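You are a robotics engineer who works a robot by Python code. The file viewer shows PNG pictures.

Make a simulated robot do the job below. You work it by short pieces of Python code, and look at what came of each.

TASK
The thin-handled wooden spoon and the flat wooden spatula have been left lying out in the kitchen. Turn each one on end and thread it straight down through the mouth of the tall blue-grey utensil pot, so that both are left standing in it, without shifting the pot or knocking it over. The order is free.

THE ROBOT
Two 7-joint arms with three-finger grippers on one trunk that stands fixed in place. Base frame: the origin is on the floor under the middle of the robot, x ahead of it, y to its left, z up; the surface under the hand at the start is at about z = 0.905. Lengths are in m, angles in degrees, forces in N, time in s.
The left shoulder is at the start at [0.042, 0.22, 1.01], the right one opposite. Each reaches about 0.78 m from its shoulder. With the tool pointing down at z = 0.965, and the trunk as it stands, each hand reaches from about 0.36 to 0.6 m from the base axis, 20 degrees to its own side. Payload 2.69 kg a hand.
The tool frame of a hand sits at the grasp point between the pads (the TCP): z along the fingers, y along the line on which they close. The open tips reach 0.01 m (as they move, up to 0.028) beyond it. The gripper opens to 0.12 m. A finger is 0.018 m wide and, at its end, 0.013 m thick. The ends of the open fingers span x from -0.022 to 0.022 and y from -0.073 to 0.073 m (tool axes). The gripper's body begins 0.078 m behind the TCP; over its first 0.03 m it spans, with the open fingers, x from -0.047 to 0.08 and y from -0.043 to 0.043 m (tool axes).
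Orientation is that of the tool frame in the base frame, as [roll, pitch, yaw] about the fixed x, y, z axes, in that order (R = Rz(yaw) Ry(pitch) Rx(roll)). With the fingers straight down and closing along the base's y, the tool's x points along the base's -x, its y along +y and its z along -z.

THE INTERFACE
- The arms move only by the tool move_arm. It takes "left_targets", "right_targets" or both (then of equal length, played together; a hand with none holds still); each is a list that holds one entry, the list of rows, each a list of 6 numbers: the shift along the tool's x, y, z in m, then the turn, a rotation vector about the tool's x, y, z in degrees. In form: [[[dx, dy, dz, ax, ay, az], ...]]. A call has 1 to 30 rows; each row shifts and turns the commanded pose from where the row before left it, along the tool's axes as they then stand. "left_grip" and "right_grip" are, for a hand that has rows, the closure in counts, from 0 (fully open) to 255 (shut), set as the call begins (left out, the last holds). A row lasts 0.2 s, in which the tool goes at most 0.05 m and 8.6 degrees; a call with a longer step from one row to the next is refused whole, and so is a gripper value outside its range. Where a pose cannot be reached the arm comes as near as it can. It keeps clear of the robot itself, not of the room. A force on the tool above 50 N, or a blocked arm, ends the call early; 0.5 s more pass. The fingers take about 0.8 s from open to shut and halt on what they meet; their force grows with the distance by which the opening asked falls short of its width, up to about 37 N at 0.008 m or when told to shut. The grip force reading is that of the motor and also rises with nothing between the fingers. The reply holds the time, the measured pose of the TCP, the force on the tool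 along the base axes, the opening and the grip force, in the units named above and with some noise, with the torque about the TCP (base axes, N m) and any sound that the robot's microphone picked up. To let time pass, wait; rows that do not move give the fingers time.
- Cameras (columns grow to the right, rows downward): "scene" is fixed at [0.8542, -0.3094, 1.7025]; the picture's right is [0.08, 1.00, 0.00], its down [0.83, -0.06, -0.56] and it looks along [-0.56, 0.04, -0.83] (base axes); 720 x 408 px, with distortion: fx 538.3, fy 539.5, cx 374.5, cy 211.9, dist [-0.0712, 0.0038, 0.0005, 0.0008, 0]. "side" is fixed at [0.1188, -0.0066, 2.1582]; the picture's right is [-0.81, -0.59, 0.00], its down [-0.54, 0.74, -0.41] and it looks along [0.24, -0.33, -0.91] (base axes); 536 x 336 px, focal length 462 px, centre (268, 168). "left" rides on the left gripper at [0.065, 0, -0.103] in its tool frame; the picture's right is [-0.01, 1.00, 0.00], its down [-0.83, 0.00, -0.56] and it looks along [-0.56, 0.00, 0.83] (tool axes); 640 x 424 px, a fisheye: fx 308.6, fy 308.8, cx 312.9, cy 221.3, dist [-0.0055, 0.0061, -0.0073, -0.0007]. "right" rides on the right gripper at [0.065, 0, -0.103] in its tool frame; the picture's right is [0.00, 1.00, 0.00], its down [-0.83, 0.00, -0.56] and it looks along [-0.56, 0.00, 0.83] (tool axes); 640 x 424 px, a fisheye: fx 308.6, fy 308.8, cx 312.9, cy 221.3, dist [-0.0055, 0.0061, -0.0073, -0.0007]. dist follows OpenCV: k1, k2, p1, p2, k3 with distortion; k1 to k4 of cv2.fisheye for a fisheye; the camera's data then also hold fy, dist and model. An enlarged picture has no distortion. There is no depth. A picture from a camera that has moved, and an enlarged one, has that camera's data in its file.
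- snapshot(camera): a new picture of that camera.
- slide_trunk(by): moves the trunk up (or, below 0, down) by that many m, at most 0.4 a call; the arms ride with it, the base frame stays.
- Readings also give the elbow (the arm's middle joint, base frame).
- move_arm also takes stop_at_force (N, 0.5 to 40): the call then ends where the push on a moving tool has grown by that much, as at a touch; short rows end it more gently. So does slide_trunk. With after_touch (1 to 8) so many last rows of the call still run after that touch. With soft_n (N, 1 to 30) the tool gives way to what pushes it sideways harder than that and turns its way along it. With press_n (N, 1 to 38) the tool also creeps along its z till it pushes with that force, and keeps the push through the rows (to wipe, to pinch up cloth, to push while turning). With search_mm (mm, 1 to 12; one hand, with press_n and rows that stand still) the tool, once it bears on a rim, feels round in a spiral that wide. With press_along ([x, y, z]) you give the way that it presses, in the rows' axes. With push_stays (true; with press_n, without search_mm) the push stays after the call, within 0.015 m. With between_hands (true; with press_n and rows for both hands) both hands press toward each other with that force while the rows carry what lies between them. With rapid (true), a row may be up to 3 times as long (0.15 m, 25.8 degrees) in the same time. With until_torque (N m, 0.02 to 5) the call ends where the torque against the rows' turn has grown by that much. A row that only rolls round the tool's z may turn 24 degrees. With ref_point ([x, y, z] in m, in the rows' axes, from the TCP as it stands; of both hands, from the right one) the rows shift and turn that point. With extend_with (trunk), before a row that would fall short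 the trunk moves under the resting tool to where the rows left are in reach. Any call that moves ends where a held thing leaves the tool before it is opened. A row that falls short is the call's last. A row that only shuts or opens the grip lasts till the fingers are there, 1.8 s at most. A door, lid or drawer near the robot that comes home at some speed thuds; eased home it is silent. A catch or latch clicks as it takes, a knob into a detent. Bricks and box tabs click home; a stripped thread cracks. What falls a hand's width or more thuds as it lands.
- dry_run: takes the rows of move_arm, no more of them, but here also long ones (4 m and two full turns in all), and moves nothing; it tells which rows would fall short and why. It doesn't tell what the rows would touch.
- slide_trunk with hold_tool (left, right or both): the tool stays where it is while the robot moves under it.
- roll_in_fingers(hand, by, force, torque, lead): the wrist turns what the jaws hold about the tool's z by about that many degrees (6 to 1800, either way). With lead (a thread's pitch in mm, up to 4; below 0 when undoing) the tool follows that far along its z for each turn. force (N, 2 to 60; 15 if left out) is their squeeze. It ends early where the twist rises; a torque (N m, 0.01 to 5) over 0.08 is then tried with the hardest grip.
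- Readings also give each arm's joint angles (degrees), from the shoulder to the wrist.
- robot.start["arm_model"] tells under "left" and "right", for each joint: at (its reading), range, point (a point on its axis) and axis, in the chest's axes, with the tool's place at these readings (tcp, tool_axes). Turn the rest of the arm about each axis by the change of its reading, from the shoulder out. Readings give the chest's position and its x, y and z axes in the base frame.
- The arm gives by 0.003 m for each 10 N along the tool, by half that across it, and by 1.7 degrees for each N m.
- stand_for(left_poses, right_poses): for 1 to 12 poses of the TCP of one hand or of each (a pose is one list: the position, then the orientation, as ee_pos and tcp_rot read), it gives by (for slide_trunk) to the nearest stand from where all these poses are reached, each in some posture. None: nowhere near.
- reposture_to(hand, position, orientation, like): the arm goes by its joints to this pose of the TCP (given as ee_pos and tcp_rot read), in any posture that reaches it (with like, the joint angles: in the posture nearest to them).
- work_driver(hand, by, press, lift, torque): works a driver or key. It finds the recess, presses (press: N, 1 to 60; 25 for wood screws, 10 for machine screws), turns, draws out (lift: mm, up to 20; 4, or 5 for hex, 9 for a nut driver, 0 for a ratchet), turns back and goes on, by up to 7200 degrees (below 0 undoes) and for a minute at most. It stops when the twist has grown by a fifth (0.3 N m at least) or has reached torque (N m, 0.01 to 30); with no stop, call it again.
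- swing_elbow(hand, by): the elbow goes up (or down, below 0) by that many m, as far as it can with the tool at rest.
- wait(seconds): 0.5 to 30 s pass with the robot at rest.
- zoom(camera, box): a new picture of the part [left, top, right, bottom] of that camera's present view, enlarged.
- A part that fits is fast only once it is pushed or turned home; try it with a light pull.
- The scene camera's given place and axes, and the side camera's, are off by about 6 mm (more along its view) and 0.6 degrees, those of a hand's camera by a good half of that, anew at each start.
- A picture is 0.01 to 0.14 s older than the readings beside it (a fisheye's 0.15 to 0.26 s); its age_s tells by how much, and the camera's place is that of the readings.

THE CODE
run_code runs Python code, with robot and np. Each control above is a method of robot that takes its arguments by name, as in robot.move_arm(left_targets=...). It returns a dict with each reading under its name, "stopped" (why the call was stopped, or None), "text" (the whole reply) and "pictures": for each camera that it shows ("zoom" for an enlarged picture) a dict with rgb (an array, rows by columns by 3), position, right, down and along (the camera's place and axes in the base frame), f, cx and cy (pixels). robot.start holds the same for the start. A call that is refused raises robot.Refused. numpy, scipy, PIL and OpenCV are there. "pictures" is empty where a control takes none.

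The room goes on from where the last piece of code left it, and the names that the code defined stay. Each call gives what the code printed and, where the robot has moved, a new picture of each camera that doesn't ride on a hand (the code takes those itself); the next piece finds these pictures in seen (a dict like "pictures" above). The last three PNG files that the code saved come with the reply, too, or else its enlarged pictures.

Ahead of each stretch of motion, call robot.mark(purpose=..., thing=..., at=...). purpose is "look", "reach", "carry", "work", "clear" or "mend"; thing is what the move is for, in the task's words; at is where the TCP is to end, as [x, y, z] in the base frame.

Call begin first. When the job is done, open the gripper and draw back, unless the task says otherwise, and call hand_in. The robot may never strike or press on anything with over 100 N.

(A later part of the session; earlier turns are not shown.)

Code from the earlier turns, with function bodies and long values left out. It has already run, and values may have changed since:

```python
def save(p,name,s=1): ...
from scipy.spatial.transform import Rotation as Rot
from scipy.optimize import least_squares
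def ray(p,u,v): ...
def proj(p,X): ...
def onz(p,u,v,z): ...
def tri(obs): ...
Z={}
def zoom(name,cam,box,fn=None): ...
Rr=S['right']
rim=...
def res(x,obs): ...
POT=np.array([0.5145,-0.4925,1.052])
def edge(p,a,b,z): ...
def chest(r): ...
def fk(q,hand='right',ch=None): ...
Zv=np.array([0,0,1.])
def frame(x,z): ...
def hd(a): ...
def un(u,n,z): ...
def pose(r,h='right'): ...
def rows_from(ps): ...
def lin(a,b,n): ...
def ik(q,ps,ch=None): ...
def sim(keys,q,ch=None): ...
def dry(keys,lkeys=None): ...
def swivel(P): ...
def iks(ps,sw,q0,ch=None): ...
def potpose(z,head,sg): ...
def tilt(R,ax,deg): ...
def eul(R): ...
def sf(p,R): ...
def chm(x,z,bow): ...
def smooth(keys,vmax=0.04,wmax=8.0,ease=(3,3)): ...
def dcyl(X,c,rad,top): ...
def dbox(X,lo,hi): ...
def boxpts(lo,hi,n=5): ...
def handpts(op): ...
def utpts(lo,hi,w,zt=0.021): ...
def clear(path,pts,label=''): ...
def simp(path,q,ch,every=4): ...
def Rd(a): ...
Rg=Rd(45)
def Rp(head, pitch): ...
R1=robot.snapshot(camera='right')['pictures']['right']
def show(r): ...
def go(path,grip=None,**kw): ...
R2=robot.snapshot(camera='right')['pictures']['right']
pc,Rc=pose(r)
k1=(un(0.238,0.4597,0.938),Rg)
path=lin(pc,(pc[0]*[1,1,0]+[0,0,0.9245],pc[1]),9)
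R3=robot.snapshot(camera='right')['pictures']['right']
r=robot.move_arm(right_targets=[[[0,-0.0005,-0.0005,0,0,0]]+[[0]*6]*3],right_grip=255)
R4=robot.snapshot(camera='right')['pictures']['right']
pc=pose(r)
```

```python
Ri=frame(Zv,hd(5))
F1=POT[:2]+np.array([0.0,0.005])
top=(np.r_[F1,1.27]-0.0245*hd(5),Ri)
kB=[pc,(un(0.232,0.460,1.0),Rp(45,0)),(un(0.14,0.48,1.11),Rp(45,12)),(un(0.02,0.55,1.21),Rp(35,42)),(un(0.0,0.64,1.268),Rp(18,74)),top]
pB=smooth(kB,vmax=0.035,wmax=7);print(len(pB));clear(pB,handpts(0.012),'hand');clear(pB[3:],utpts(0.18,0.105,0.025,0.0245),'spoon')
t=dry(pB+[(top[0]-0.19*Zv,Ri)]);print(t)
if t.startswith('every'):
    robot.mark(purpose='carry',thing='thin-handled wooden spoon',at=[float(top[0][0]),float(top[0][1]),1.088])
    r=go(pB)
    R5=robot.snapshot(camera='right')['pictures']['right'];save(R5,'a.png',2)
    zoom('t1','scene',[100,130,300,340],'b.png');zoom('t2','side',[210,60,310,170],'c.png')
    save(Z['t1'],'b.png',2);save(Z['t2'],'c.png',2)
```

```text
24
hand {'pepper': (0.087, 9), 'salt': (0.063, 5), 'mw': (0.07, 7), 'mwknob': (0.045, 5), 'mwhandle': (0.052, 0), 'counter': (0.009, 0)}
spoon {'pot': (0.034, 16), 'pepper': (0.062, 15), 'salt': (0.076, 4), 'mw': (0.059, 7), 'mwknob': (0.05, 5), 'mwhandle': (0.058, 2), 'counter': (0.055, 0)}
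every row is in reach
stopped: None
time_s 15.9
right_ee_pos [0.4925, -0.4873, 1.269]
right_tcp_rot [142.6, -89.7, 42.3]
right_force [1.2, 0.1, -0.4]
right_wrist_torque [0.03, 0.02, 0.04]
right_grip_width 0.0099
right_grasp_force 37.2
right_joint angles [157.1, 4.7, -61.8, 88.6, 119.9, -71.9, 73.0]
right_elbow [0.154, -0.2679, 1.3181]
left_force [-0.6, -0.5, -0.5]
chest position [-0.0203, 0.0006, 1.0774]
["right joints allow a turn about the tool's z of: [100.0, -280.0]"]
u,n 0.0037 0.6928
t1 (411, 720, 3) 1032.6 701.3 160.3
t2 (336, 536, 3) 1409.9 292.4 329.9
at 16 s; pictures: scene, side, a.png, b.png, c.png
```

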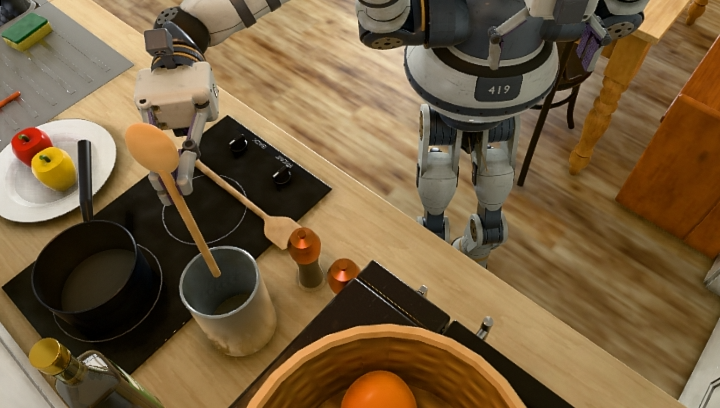

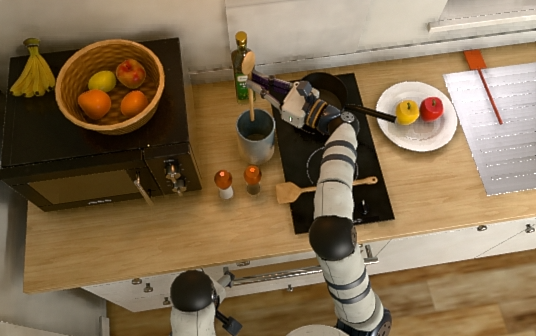

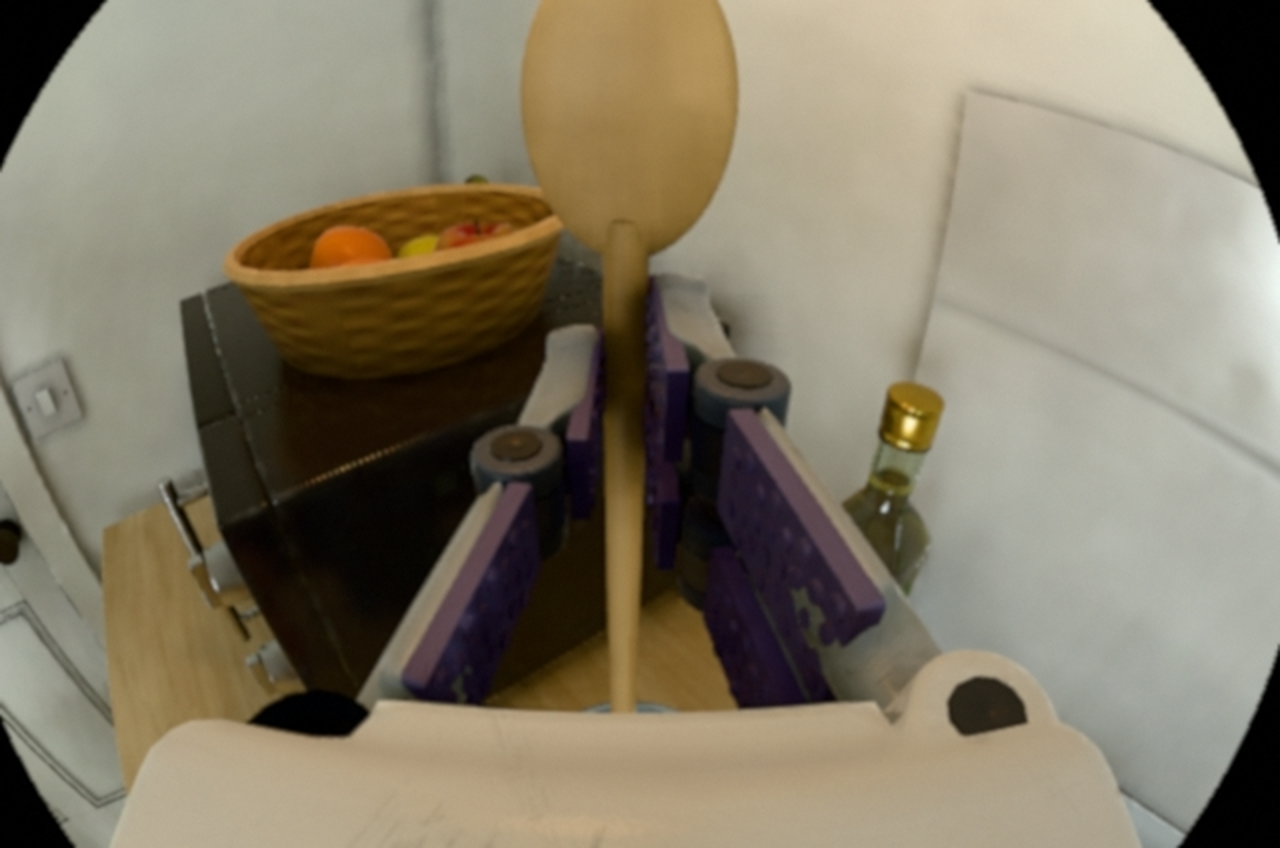

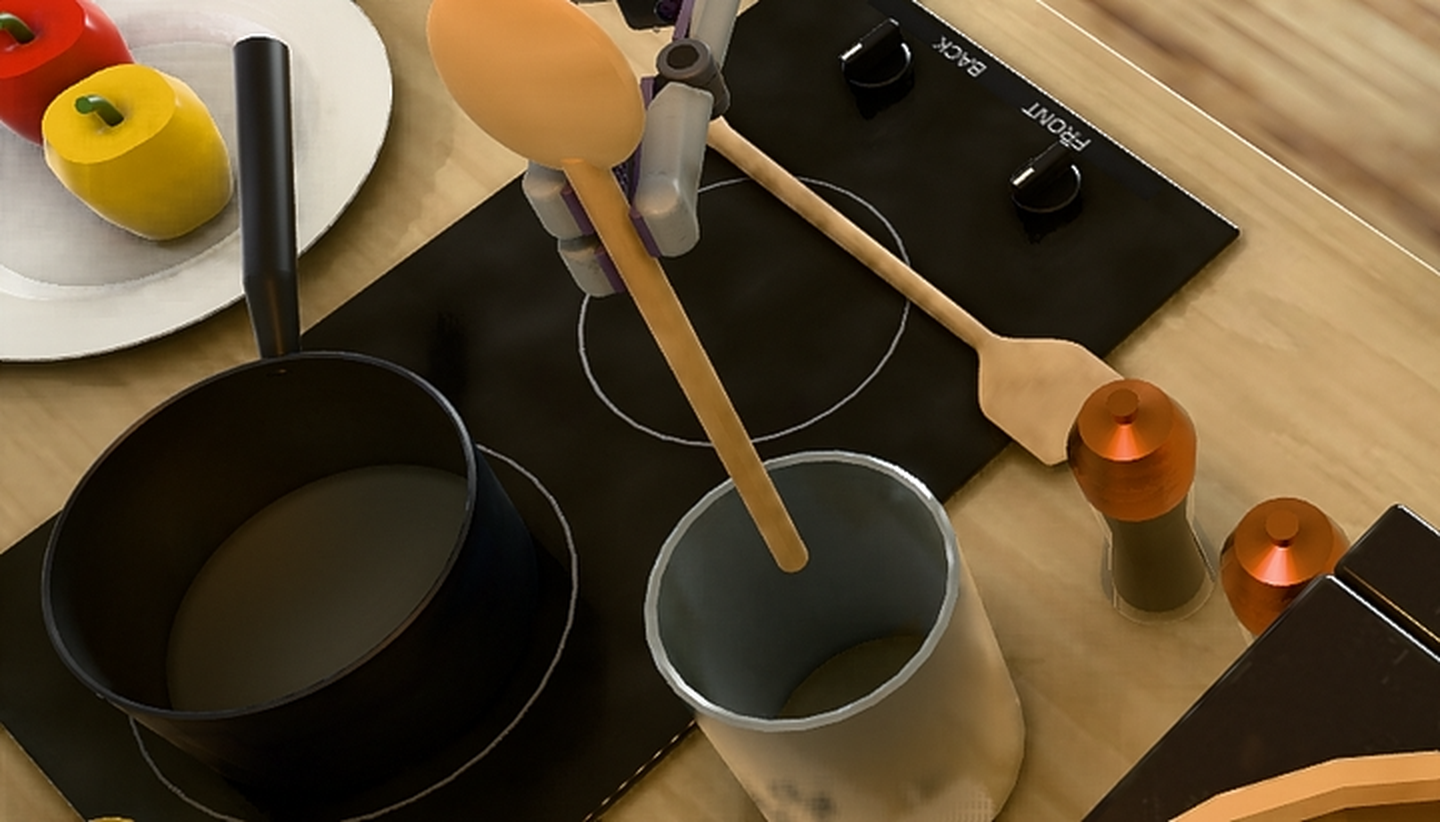

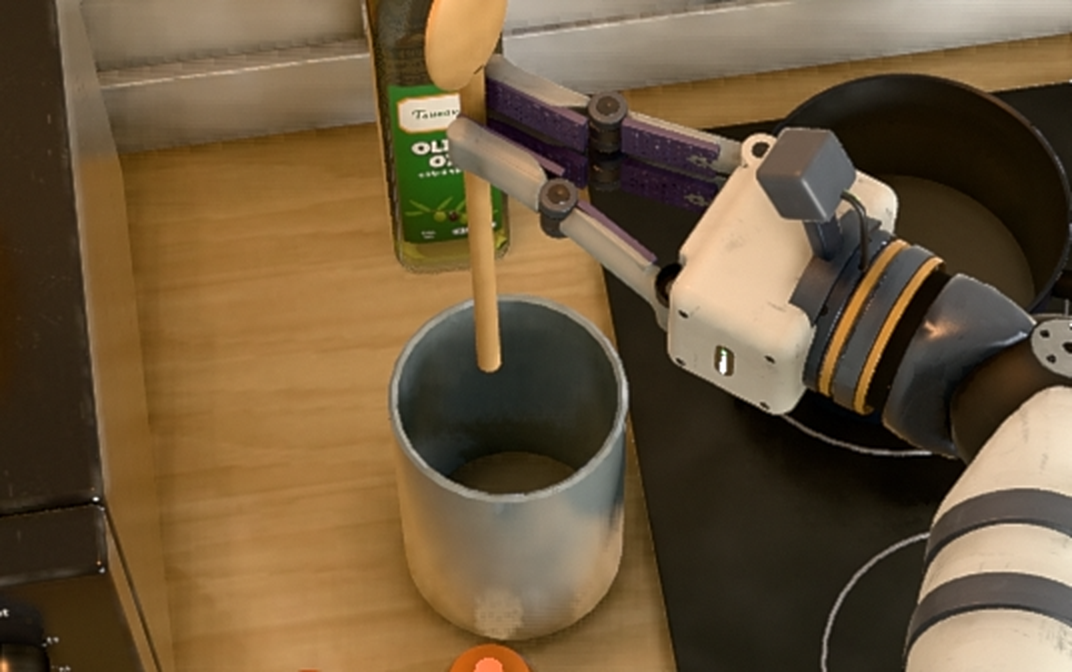

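```python
X,e=tri([(Z['t1'],792/2,559/2),(Z['t2'],489/2,362/2)]);print(X,e,X-POT)
pc=pose(r);foot=pc[1].T@(X-pc[0]);print('foot in tool',foot);print(pc[1])
fl=[(Z['sc_pot'],u,v) for u,v in [(268,255),(280,230),(305,208),(340,194),(378,191)]]+[(Z['t2'],u/2,v/2) for u,v in [(452,478),(475,459),(512,452),(550,458),(575,471)]]
for rad in (0.049,0.05,0.051):
    print(rad,[round(float(least_squares(lambda z:[np.hypot(*(onz(*o,z[0])[:2]-POT[:2]))-rad],[0.9]).x[0]),4) for o in fl])
```

```text
[ 0.5208 -0.4879  1.0818] [0.0018, 0.0018] [0.0063 0.0046 0.0298]
foot in tool [-0.1871  0.0024  0.0289]
[[ 0.0039  0.0854  0.9963]
 [ 0.0035 -0.9963  0.0854]
 [ 1.      0.0032 -0.0042]]
0.049 [0.907, 0.9107, 0.9099, 0.9078, 0.9077, 0.9021, 0.907, 0.9049, 0.903, 0.901]
0.05 [0.9046, 0.9087, 0.908, 0.9059, 0.9055, 0.8997, 0.905, 0.903, 0.901, 0.8987]
0.051 [0.9022, 0.9066, 0.9062, 0.904, 0.9032, 0.8974, 0.903, 0.9012, 0.899, 0.8964]
at 16 s; pictures: none, as the robot has not moved
```

```python
k1=(np.array([pc[0][0]-0.004,pc[0][1],1.104]),Ri)
r=go(smooth([pc,k1],vmax=0.028,ease=(2,3)))
if r['stopped'] is None and abs(r['right_force'][2])<2.5:
    pc=pose(r)
    r=go([pc]+lin(pc,(pc[0]*[1,1,0]+[0,0,1.082],pc[1]),14),stop_at_force=2)
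R6=robot.snapshot(camera='right')['pictures']['right'];save(R6,'a.png',2)
zoom('t1','scene',[130,180,310,360],'b.png');zoom('t2','side',[210,80,310,180],'c.png')
save(Z['t1'],'b.png',2);save(Z['t2'],'c.png',2)
```

```text
stopped: None
time_s 18.3
right_ee_pos [0.4865, -0.4906, 1.1058]
right_tcp_rot [-81.5, -89.6, -93.2]
right_force [-0.3, -0.3, -0.4]
right_wrist_torque [-0.03, 0.02, 0.02]
right_grip_width 0.0099
right_grasp_force 36.9
right_joint angles [146.9, 13.4, -52.9, 102.9, 131.4, -83.2, 46.6]
right_elbow [0.198, -0.3096, 1.2729]
left_force [0.4, 0.1, 0.8]
chest position [-0.0167, 0.0002, 1.0763]
["right joints allow a turn about the tool's z of: [140.0, -250.0]"]
u,n -0.0029 0.6909
stopped: stopped in row 9 (right hand): the force on the tool changed by as much as was asked; the commanded pose now lies on the row's line, as far along as the tool got
time_s 20.7
right_ee_pos [0.4872, -0.4879, 1.0938]
right_tcp_rot [-52.2, -89.9, -122.5]
right_force [1.6, -0.9, 0.5]
right_wrist_torque [0.01, -0.1, 0.02]
right_grip_width 0.0099
right_grasp_force 37.2
right_joint angles [145.8, 14.3, -51.5, 103.3, 132.3, -83.7, 44.5]
right_elbow [0.2011, -0.3145, 1.2684]
left_force [-0.5, 0.9, -0.2]
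chest position [-0.0165, 0.0002, 1.0762]
["right joints allow a turn about the tool's z of: [140.0, -250.0]", "stopped in row 9 (right hand): the force on the tool changed by as much as was asked; the commanded pose now lies on the row's line, as far along as the tool got"]
u,n -0.0005 0.6895
t1 (411, 720, 3) 1208.7 712.9 72.6
t2 (336, 536, 3) 1550.9 294.9 295.7
at 21 s; pictures: scene, side, a.png, b.png, c.png
```

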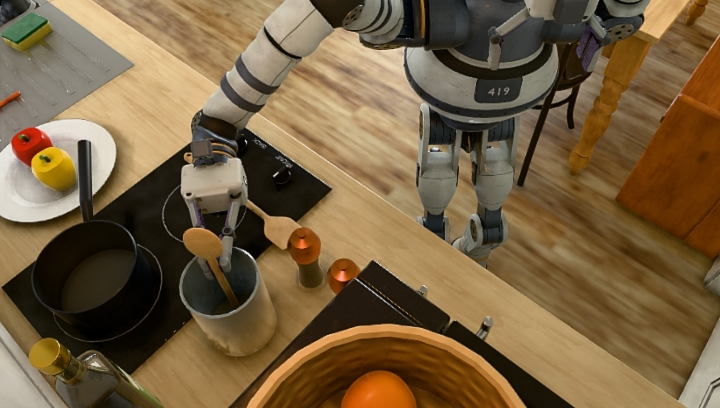

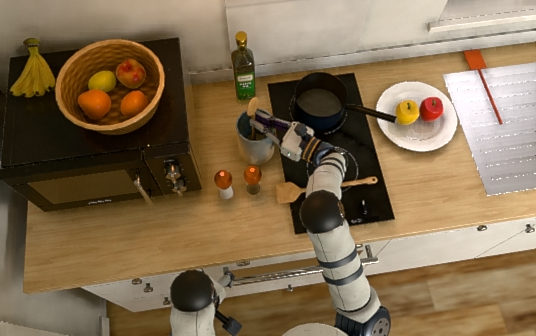

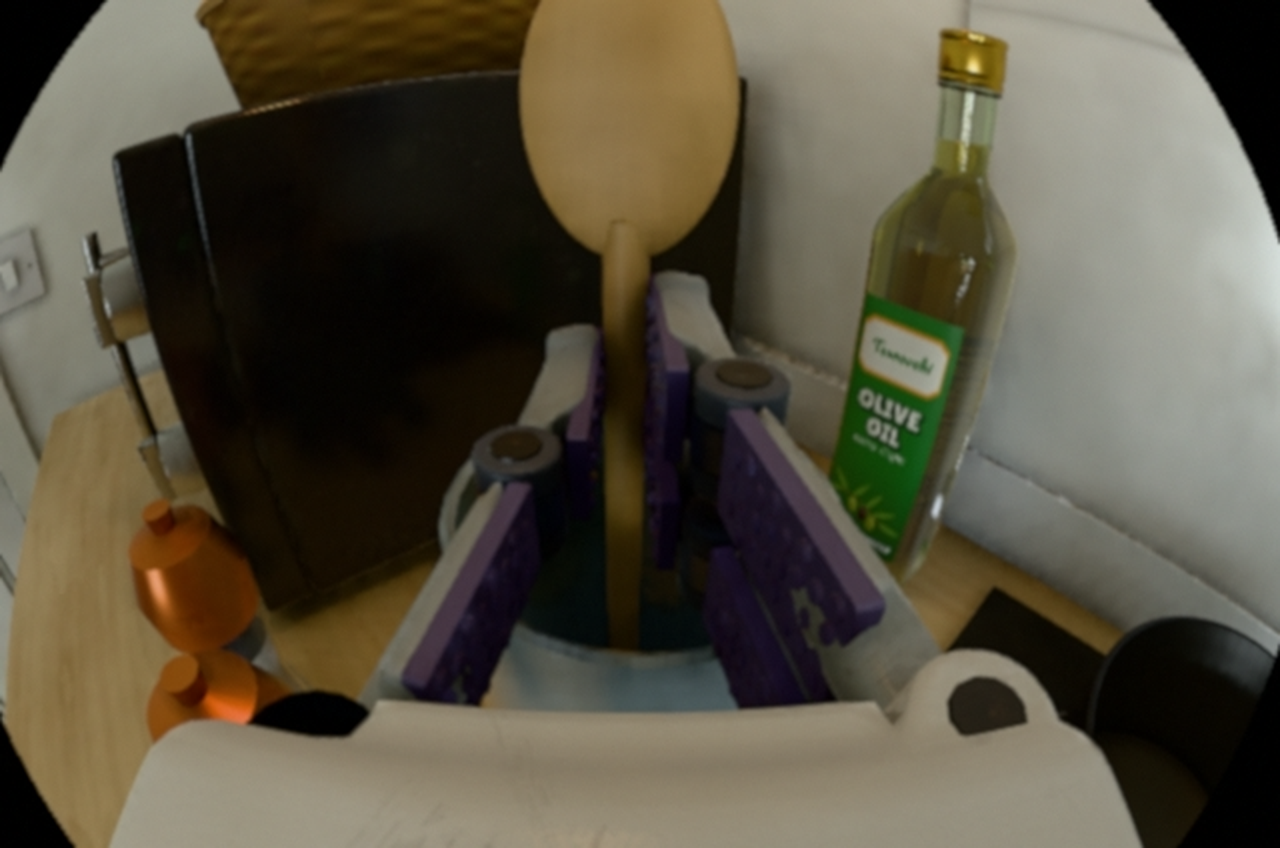

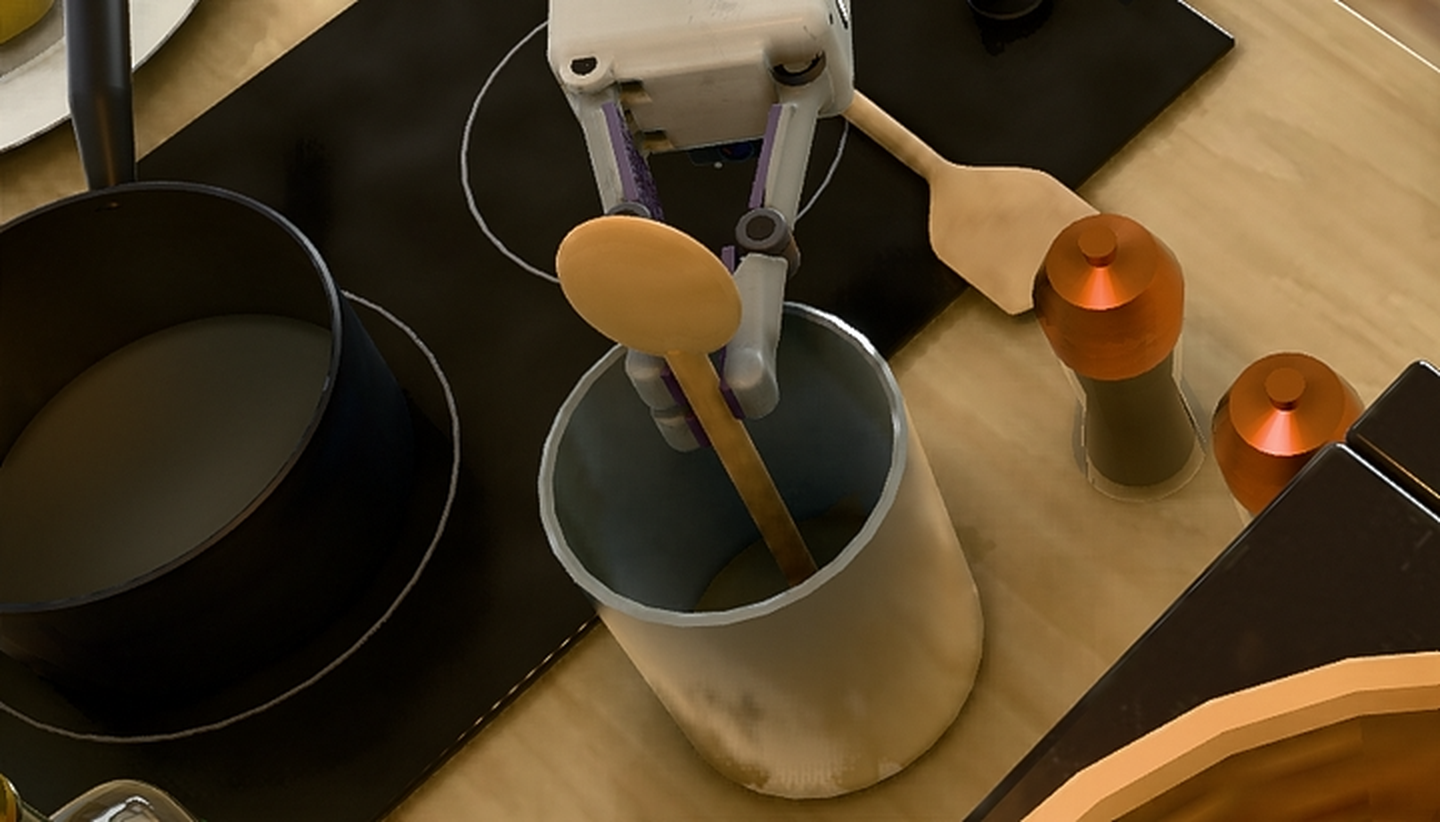

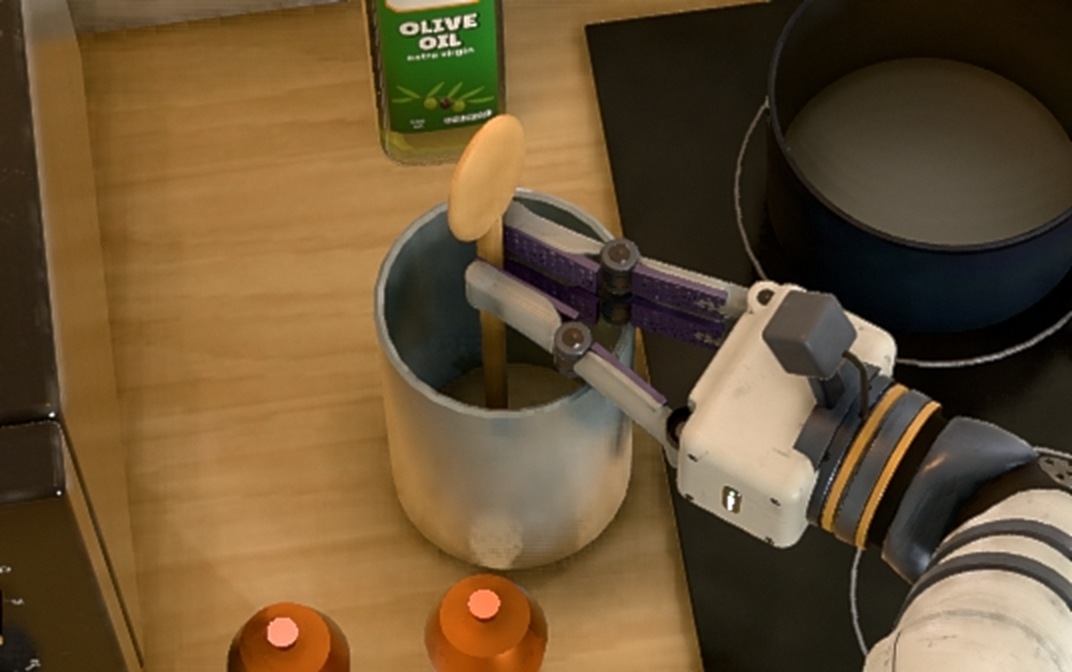

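```python
def leanpath(pc,foot,head,ang,fr=(0.1,0.3,0.55,0.78,0.93,1.0),lift=0.0005):
    F=pc[0]+pc[1]@np.array(foot);ax=np.cross(Zv,hd(head));out=[pc]
    for f in fr:
        Q=Rot.from_rotvec(ax*np.radians(ang*f)).as_matrix()
        out.append((F+Q@(pc[0]-F)+lift*f*Zv,Q@pc[1]))
    return out
pc=pose(r)
pL=leanpath(pc,(-0.182,0,0.026),50,13,lift=0.001)
clear(pL,handpts(0.042));print(pL[-1])
pre1=(un(-0.132,0.553,0.99),Rg)
def away(pc):
    return [pc,(pc[0]-0.07*pc[1][:,2]+0.015*Zv,Rp(8,74)),(un(-0.095,0.605,1.09),Rp(28,32)),(un(-0.128,0.558,1.025),Rp(43,4)),pre1]
pW=smooth(away(pL[-1]));print(len(pW));clear(pW,handpts(0.042))
t=dry(pL+pW[1:]+[(pre1[0]-0.055*Zv,Rg)]);print(t)
if t.startswith('every'):
    robot.mark(purpose='carry',thing='thin-handled wooden spoon',at=[float(v) for v in pL[-1][0]])
    r=go(pL)
    if r['stopped'] is None:
        robot.mark(purpose='clear',thing='thin-handled wooden spoon',at=[float(v) for v in pL[-1][0]])
        r=robot.move_arm(right_targets=[[[0]*6]*3],right_grip=165);show(r)
    R7=robot.snapshot(camera='right')['pictures']['right'];save(R7,'a.png',2)
    zoom('t1','scene',[130,200,310,380]);zoom('t2','side',[200,80,300,180])
    save(Z['t1'],'b.png',2);save(Z['t2'],'c.png',2)
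```

```text
{'pot': (0.013, 6), 'pepper': (0.02, 6), 'salt': (0.066, 6), 'pan': (0.062, 0)}
(array([ 0.5138, -0.4562,  1.0944]), array([[ 0.1437,  0.1038,  0.9842],
       [ 0.1709, -0.9822,  0.0786],
       [ 0.9748,  0.1569, -0.1589]]))
17
 {'pot': (0.013, 0), 'pepper': (0.02, 0), 'salt': (0.066, 0), 'knob': (0.037, 16), 'counter': (0.064, 16)}
every row is in reach
stopped: None
time_s 22.3
right_ee_pos [0.5153, -0.4564, 1.095]
right_tcp_rot [135.8, -77.3, 49.3]
right_force [-0.6, 1.3, 2.1]
right_wrist_torque [0.19, 0.09, -0.03]
right_grip_width 0.0099
right_grasp_force 37.4
right_joint angles [145.2, 4.4, -52.6, 103.0, 130.1, -73.8, 44.5]
right_elbow [0.2087, -0.2635, 1.2746]
left_force [-0.1, -0.3, 0.0]
chest position [-0.0167, 0.0006, 1.0762]
["right joints allow a turn about the tool's z of: [150.0, -250.0]"]
u,n 0.0416 0.6871
stopped: None
time_s 23.6
right_ee_pos [0.5148, -0.4579, 1.0927]
right_tcp_rot [135.9, -77.0, 49.4]
right_force [-0.1, 0.7, 0.3]
right_wrist_torque [0.0, -0.05, -0.03]
right_grip_width 0.0428
right_grasp_force 0.2
right_joint angles [145.3, 4.5, -52.6, 103.0, 130.0, -73.8, 44.4]
right_elbow [0.2087, -0.2635, 1.2746]
left_force [0.0, 0.2, 0.6]
chest position [-0.0165, 0.0002, 1.0762]
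["right joints allow a turn about the tool's z of: [150.0, -250.0]"]
u,n 0.0402 0.6878
t1 (411, 720, 3) 1205.8 712.6 27.1
t2 (336, 536, 3) 1550.9 328.5 295.7
at 24 s; pictures: scene, side, a.png, b.png, c.png
```

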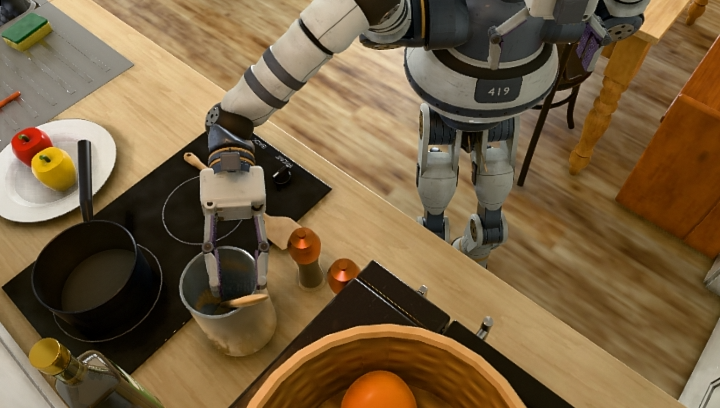

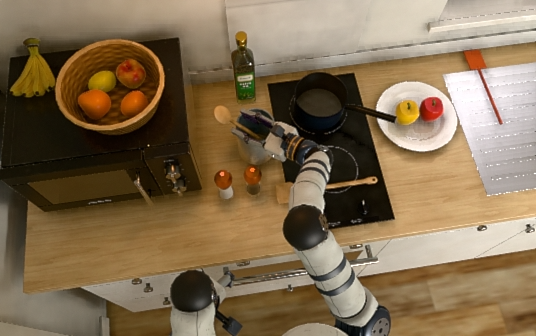

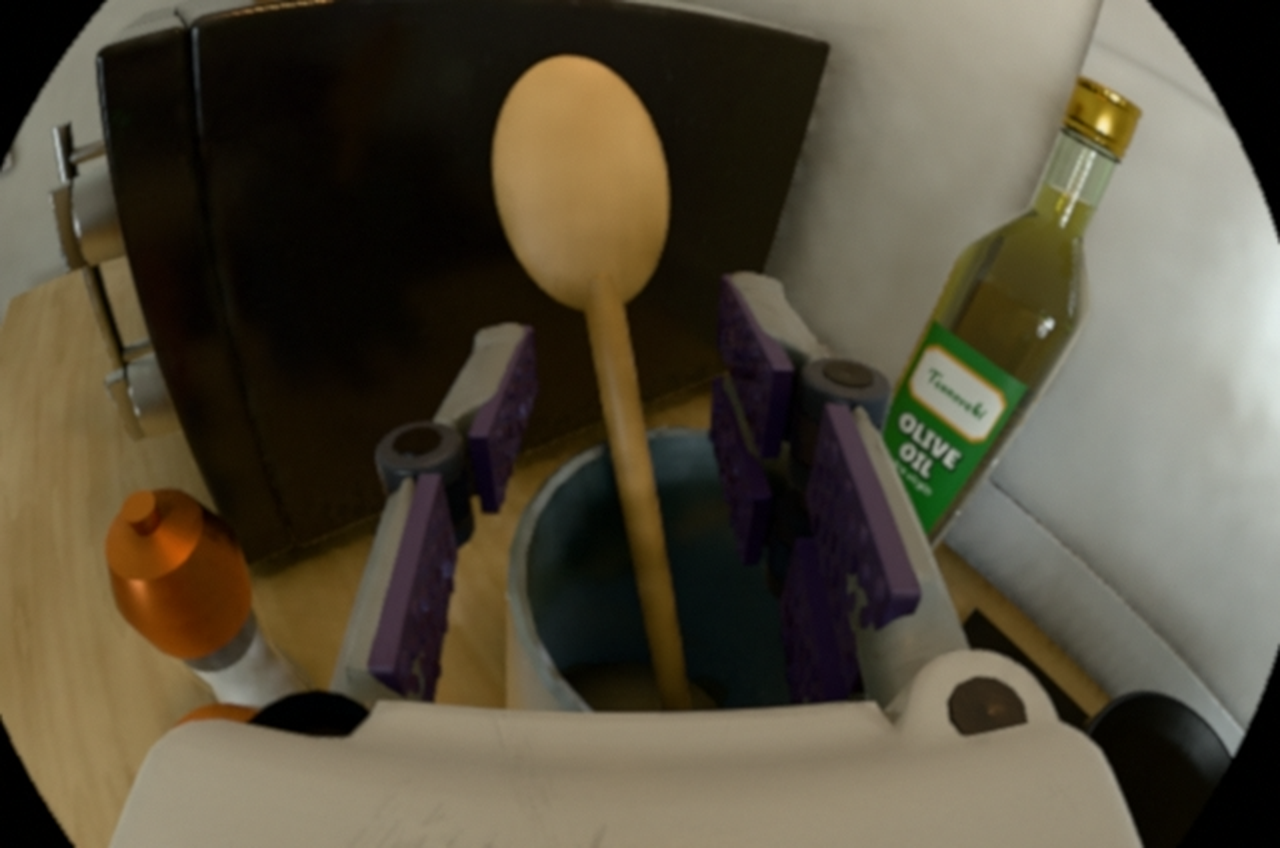

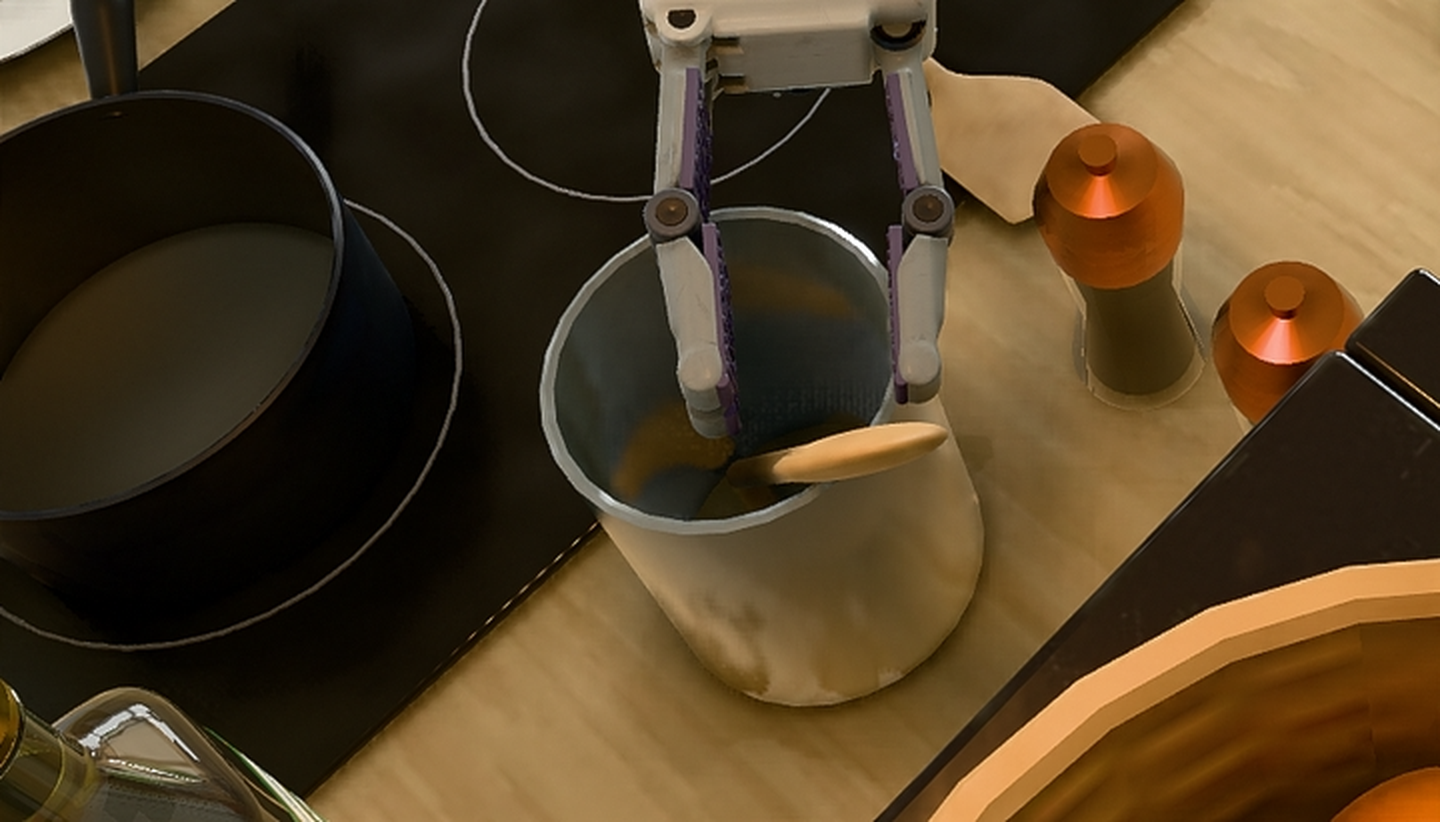

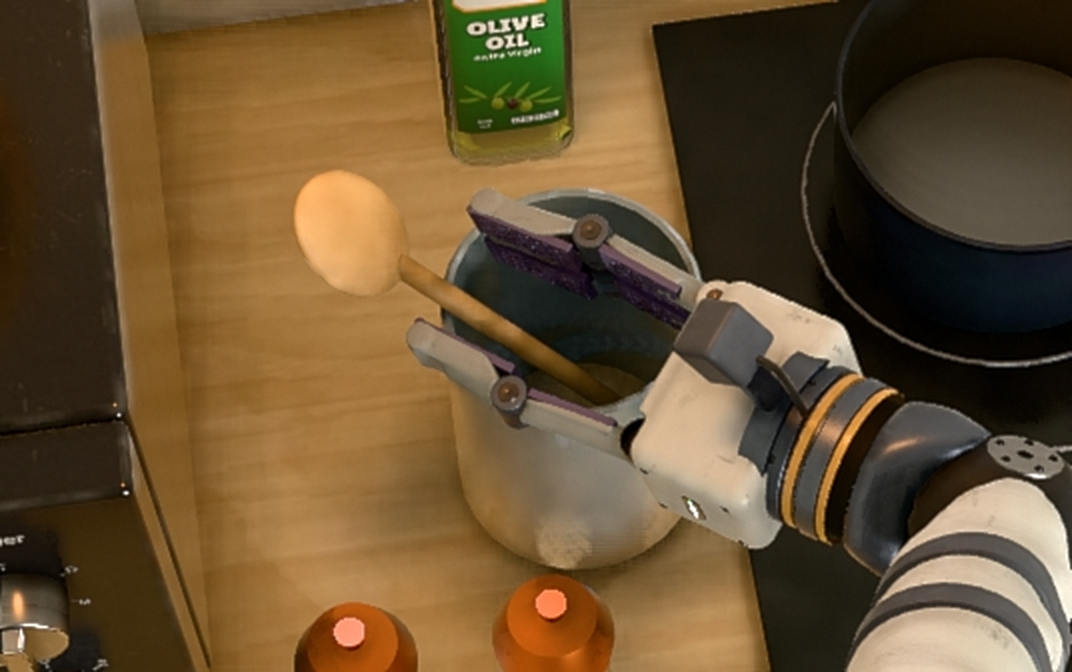

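```python
pc=pose(r)
pre1=(un(-0.131,0.553,0.985),Rg)
pW=smooth(away(pc));print(len(pW));clear(pW,handpts(0.042))
t=dry(pW);print(t)
if t.startswith('every'):
    robot.mark(purpose='reach',thing='flat wooden spatula',at=[float(v) for v in un(-0.131,0.553,0.938)])
    r=go(pW)
    R8=robot.snapshot(camera='right')['pictures']['right'];save(R8,'a.png',2)
    zoom('t1','scene',[160,230,330,365]);zoom('t2','side',[205,100,305,205])
    save(Z['t1'],'b.png',2);save(Z['t2'],'c.png',2)
```

```text
17
 {'pot': (0.011, 0), 'pepper': (0.02, 0), 'salt': (0.067, 0), 'knob': (0.034, 16), 'counter': (0.059, 16)}
every row is in reach
stopped: None
time_s 27.2
right_ee_pos [0.2997, -0.4842, 0.9836]
right_tcp_rot [180.0, -0.4, 44.8]
right_force [-0.5, 1.3, -0.8]
right_wrist_torque [-0.01, 0.02, -0.03]
right_grip_width 0.0428
right_grasp_force 0.1
right_joint angles [133.1, -5.1, -77.1, 95.9, 55.2, -79.1, 51.9]
right_elbow [0.2463, -0.221, 1.242]
left_force [-0.6, -0.1, -0.5]
chest position [-0.0164, -0.0003, 1.0756]
["right joints allow a turn about the tool's z of: [130.0, -270.0]"]
u,n -0.1305 0.5543
t1 (411, 720, 3) 1612.0 753.7 -54.1
t2 (336, 536, 3) 1477.0 309.6 217.6
at 27 s; pictures: scene, side, a.png, b.png, c.png
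```

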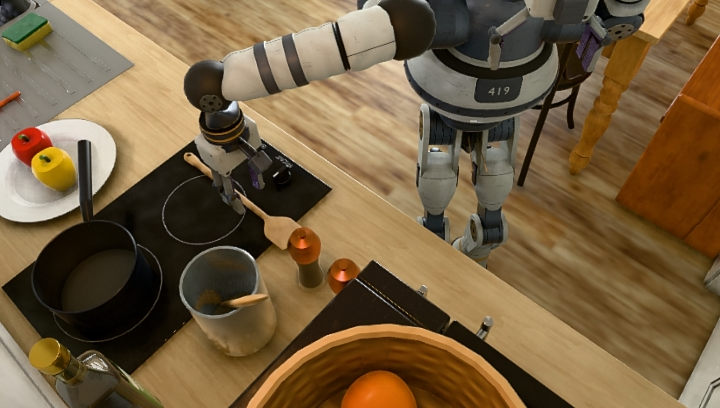

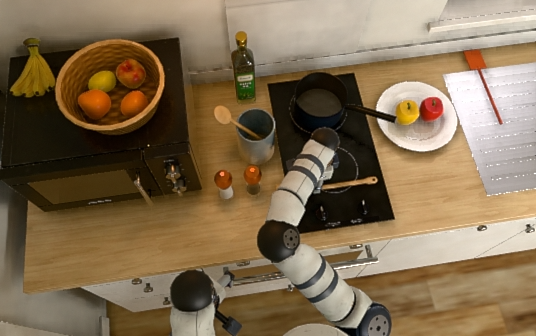

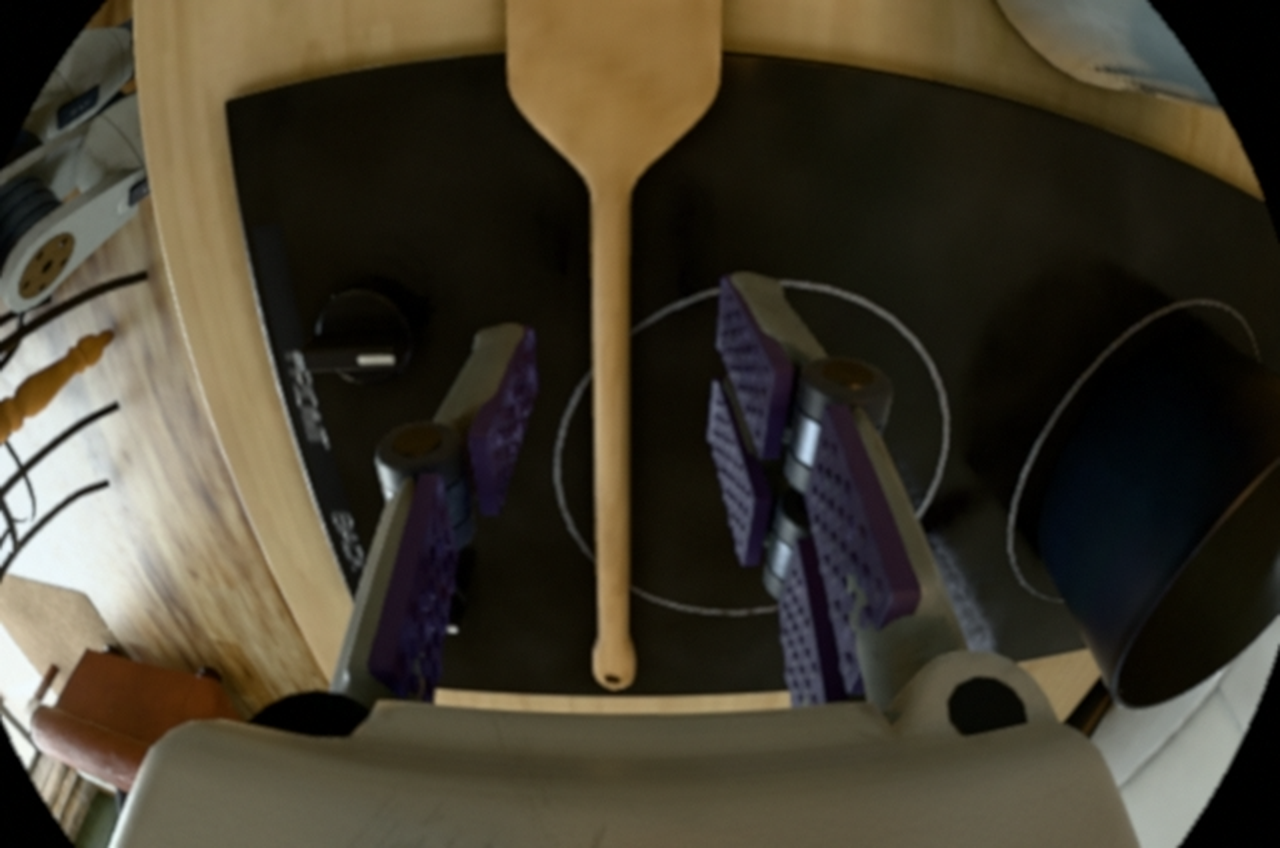

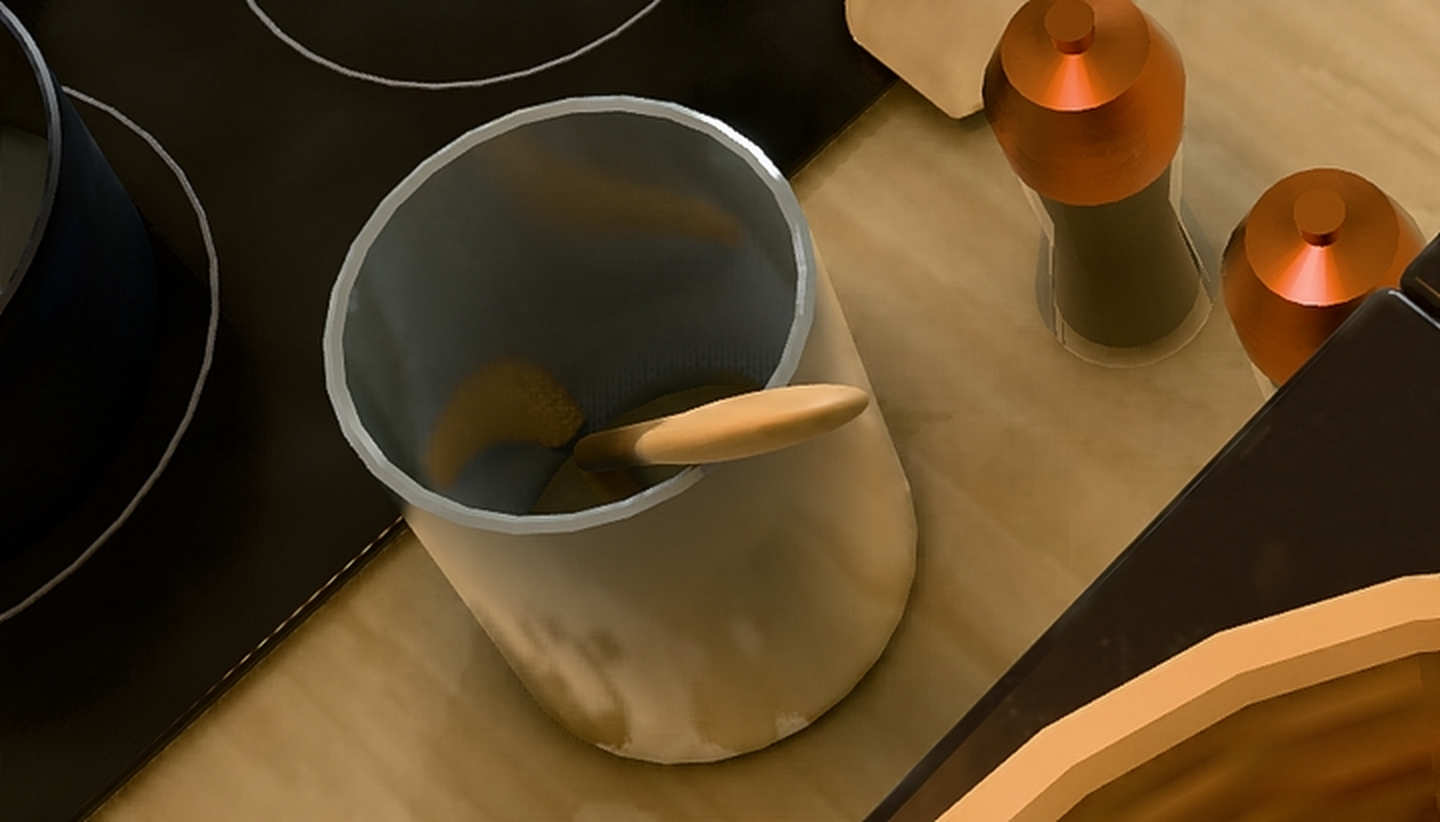

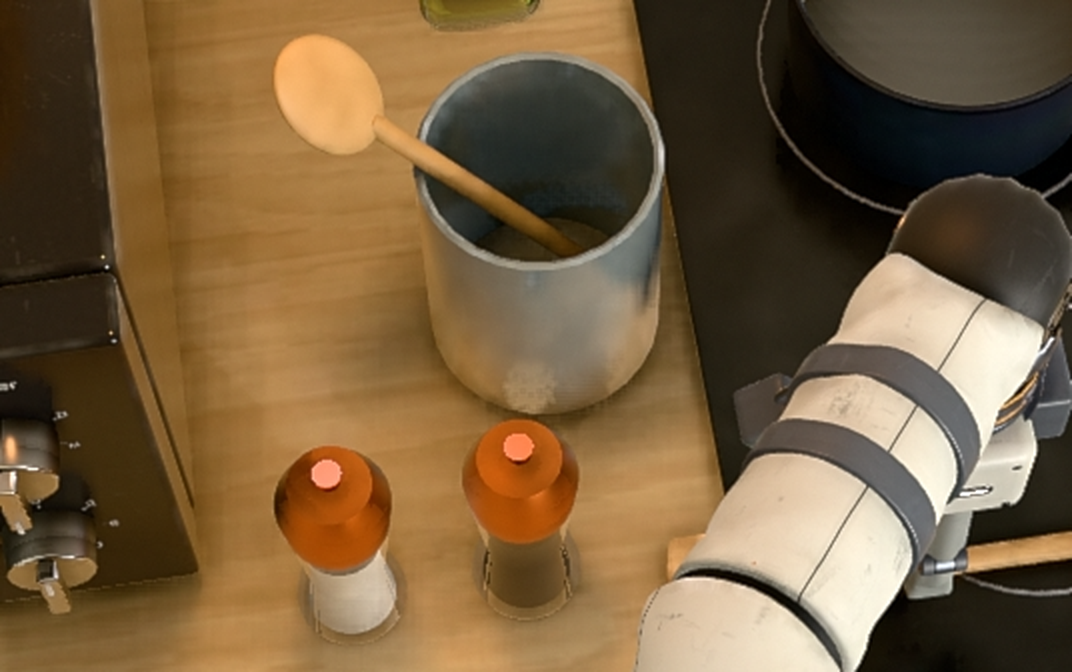

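```python
print('hole',tri([(R8,612/2,679/2),(Z['sc_spat'],151,63.5)]),tri([(R8,612/2,679/2),(Z['si_spat'],788/2,236/2)]))
print('hob corner',tri([(R8,226/2,102/2),(Rr,833/2,41/2),(R1,800/2,46/2)]),tri([(R8,226/2,102/2),(Z['sc_spat'],605,170)]))
for a,b in [((590,200),(632,200)),((592,330),(631,330)),((594,480),(630,480)),((597,620),(630,620)),((591,665),(637,665)),((606,689),(622,689)),((507,50),(723,50))]:
    edge(R8,np.array(a)/2,np.array(b)/2,0.915)
# spoon in pot
tip,e=tri([(Z['t1'],800/2,415/2),(Z['t2'],285/2,55/2)]);print('tip',tip,e)
ft=onz(Z['t1'],596/2,451/2,0.91);print('foot',ft,ft-POT)
d=tip-ft;print(np.linalg.norm(d),np.degrees(np.arctan2(d[1],d[0])),np.degrees(np.arccos(d[2]/np.linalg.norm(d))))
print('rim pt',onz(Z['t2'],428/2,160/2,1.055)-POT)
zoom('t','left',[0,120,110,230],'a.png');
```

```text
hole (array([ 0.1623, -0.6158,  0.9114]), [0.0039, 0.0039]) (array([ 0.1747, -0.6005,  0.9284]), [0.0003, 0.0003])
hob corner (array([ 0.2654, -0.3455,  0.9156]), [0.0018, 0.0005, 0.0015]) (array([ 0.2616, -0.3426,  0.9049]), [0.0018, 0.0018])
[ 0.313  -0.4563  0.915 ] [ 0.3213 -0.4647  0.915 ] mid [ 0.3171 -0.4605  0.915 ] u -0.1014 n 0.544 0.5557
[ 0.2844 -0.4846  0.915 ] [ 0.2927 -0.493   0.915 ] mid [ 0.2886 -0.4888  0.915 ] u -0.1416 n 0.5437 0.5556
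[ 0.2435 -0.5242  0.915 ] [ 0.2525 -0.5332  0.915 ] mid [ 0.248  -0.5287  0.915 ] u -0.1985 n 0.5429 0.5555
[ 0.1887 -0.5773  0.915 ] [ 0.1989 -0.5873  0.915 ] mid [ 0.1938 -0.5823  0.915 ] u -0.2747 n 0.5416 0.5559
[ 0.162  -0.5984  0.915 ] [ 0.1775 -0.6136  0.915 ] mid [ 0.1697 -0.606   0.915 ] u -0.3085 n 0.5377 0.5594
[ 0.1519 -0.6178  0.915 ] [ 0.1576 -0.6234  0.915 ] mid [ 0.1548 -0.6206  0.915 ] u -0.3294 n 0.5443 0.5523
[ 0.3288 -0.41    0.915 ] [ 0.369  -0.4508  0.915 ] mid [ 0.3489 -0.4304  0.915 ] u -0.0576 n 0.5224 0.5797
tip [ 0.5902 -0.4242  1.1478] [0.0023, 0.0023]
foot [ 0.4845 -0.5237  0.91  ] [-0.03   -0.0312 -0.142 ]
0.27856513479592215 43.258140713939305 31.402430239446165
rim pt [0.0368 0.032  0.003 ]
t (640, 640, 3) 643.5 1138.1 489.3
at 27 s; pictures: a.png
```

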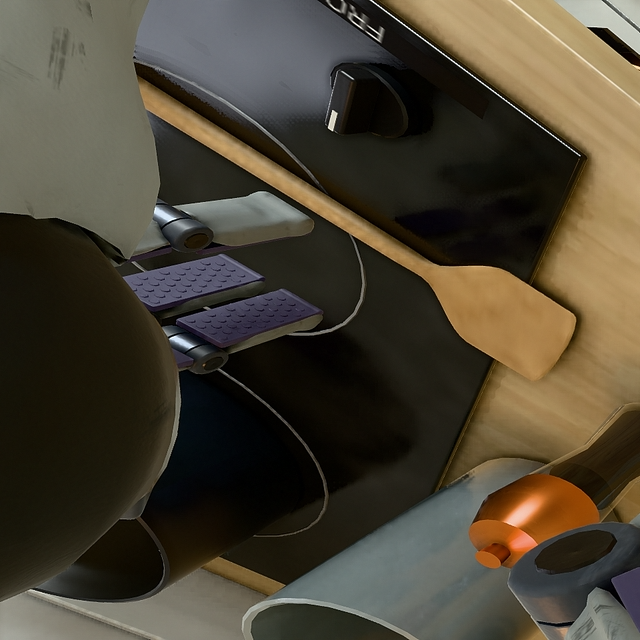

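```python
pc=pose(r)
Rg2=Rd(44.7)
k1=(un(-0.133,0.5502,0.945),Rg2)
r=go(smooth([pc,k1],vmax=0.02,ease=(1,1)))
pc=pose(r)
r=go([pc]+lin(pc,(pc[0]*[1,1,0]+[0,0,0.929],pc[1]),11),stop_at_force=2.5)
R9=robot.snapshot(camera='right')['pictures']['right'];save(R9,'a.png',2)
zoom('t','left',[0,120,110,230],'b.png');
```

```text
stopped: None
time_s 28.3
right_ee_pos [0.2953, -0.4815, 0.9472]
right_tcp_rot [179.6, 0.2, 44.9]
right_force [0.8, 0.0, 0.7]
right_wrist_torque [0.01, 0.0, -0.01]
right_grip_width 0.0428
right_grasp_force 0.1
right_joint angles [131.0, -5.2, -73.7, 100.7, 58.3, -73.1, 49.3]
right_elbow [0.2526, -0.2209, 1.2275]
left_force [-0.5, -0.3, 0.2]
chest position [-0.0168, -0.0003, 1.0756]
["right joints allow a turn about the tool's z of: [130.0, -270.0]"]
u,n -0.1317 0.5493
stopped: stopped in row 6 (right hand): the force on the tool changed by as much as was asked; the commanded pose now lies on the row's line, as far along as the tool got
time_s 30.0
right_ee_pos [0.2939, -0.4795, 0.9393]
right_tcp_rot [179.7, 0.1, 44.9]
right_force [-0.5, 0.3, 0.2]
right_wrist_torque [-0.02, -0.05, -0.01]
right_grip_width 0.0428
right_grasp_force 0.0
right_joint angles [130.7, -5.1, -73.0, 101.4, 58.9, -72.1, 48.9]
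right_elbow [0.2508, -0.2235, 1.225]
left_force [-0.4, 0.6, 0.4]
chest position [-0.0167, -0.0002, 1.0756]
["right joints allow a turn about the tool's z of: [130.0, -270.0]", "stopped in row 6 (right hand): the force on the tool changed by as much as was asked; the commanded pose now lies on the row's line, as far along as the tool got"]
u,n -0.1312 0.5469
t (640, 640, 3) 643.5 1138.1 489.3
at 30 s; pictures: scene, side, a.png, b.png
```

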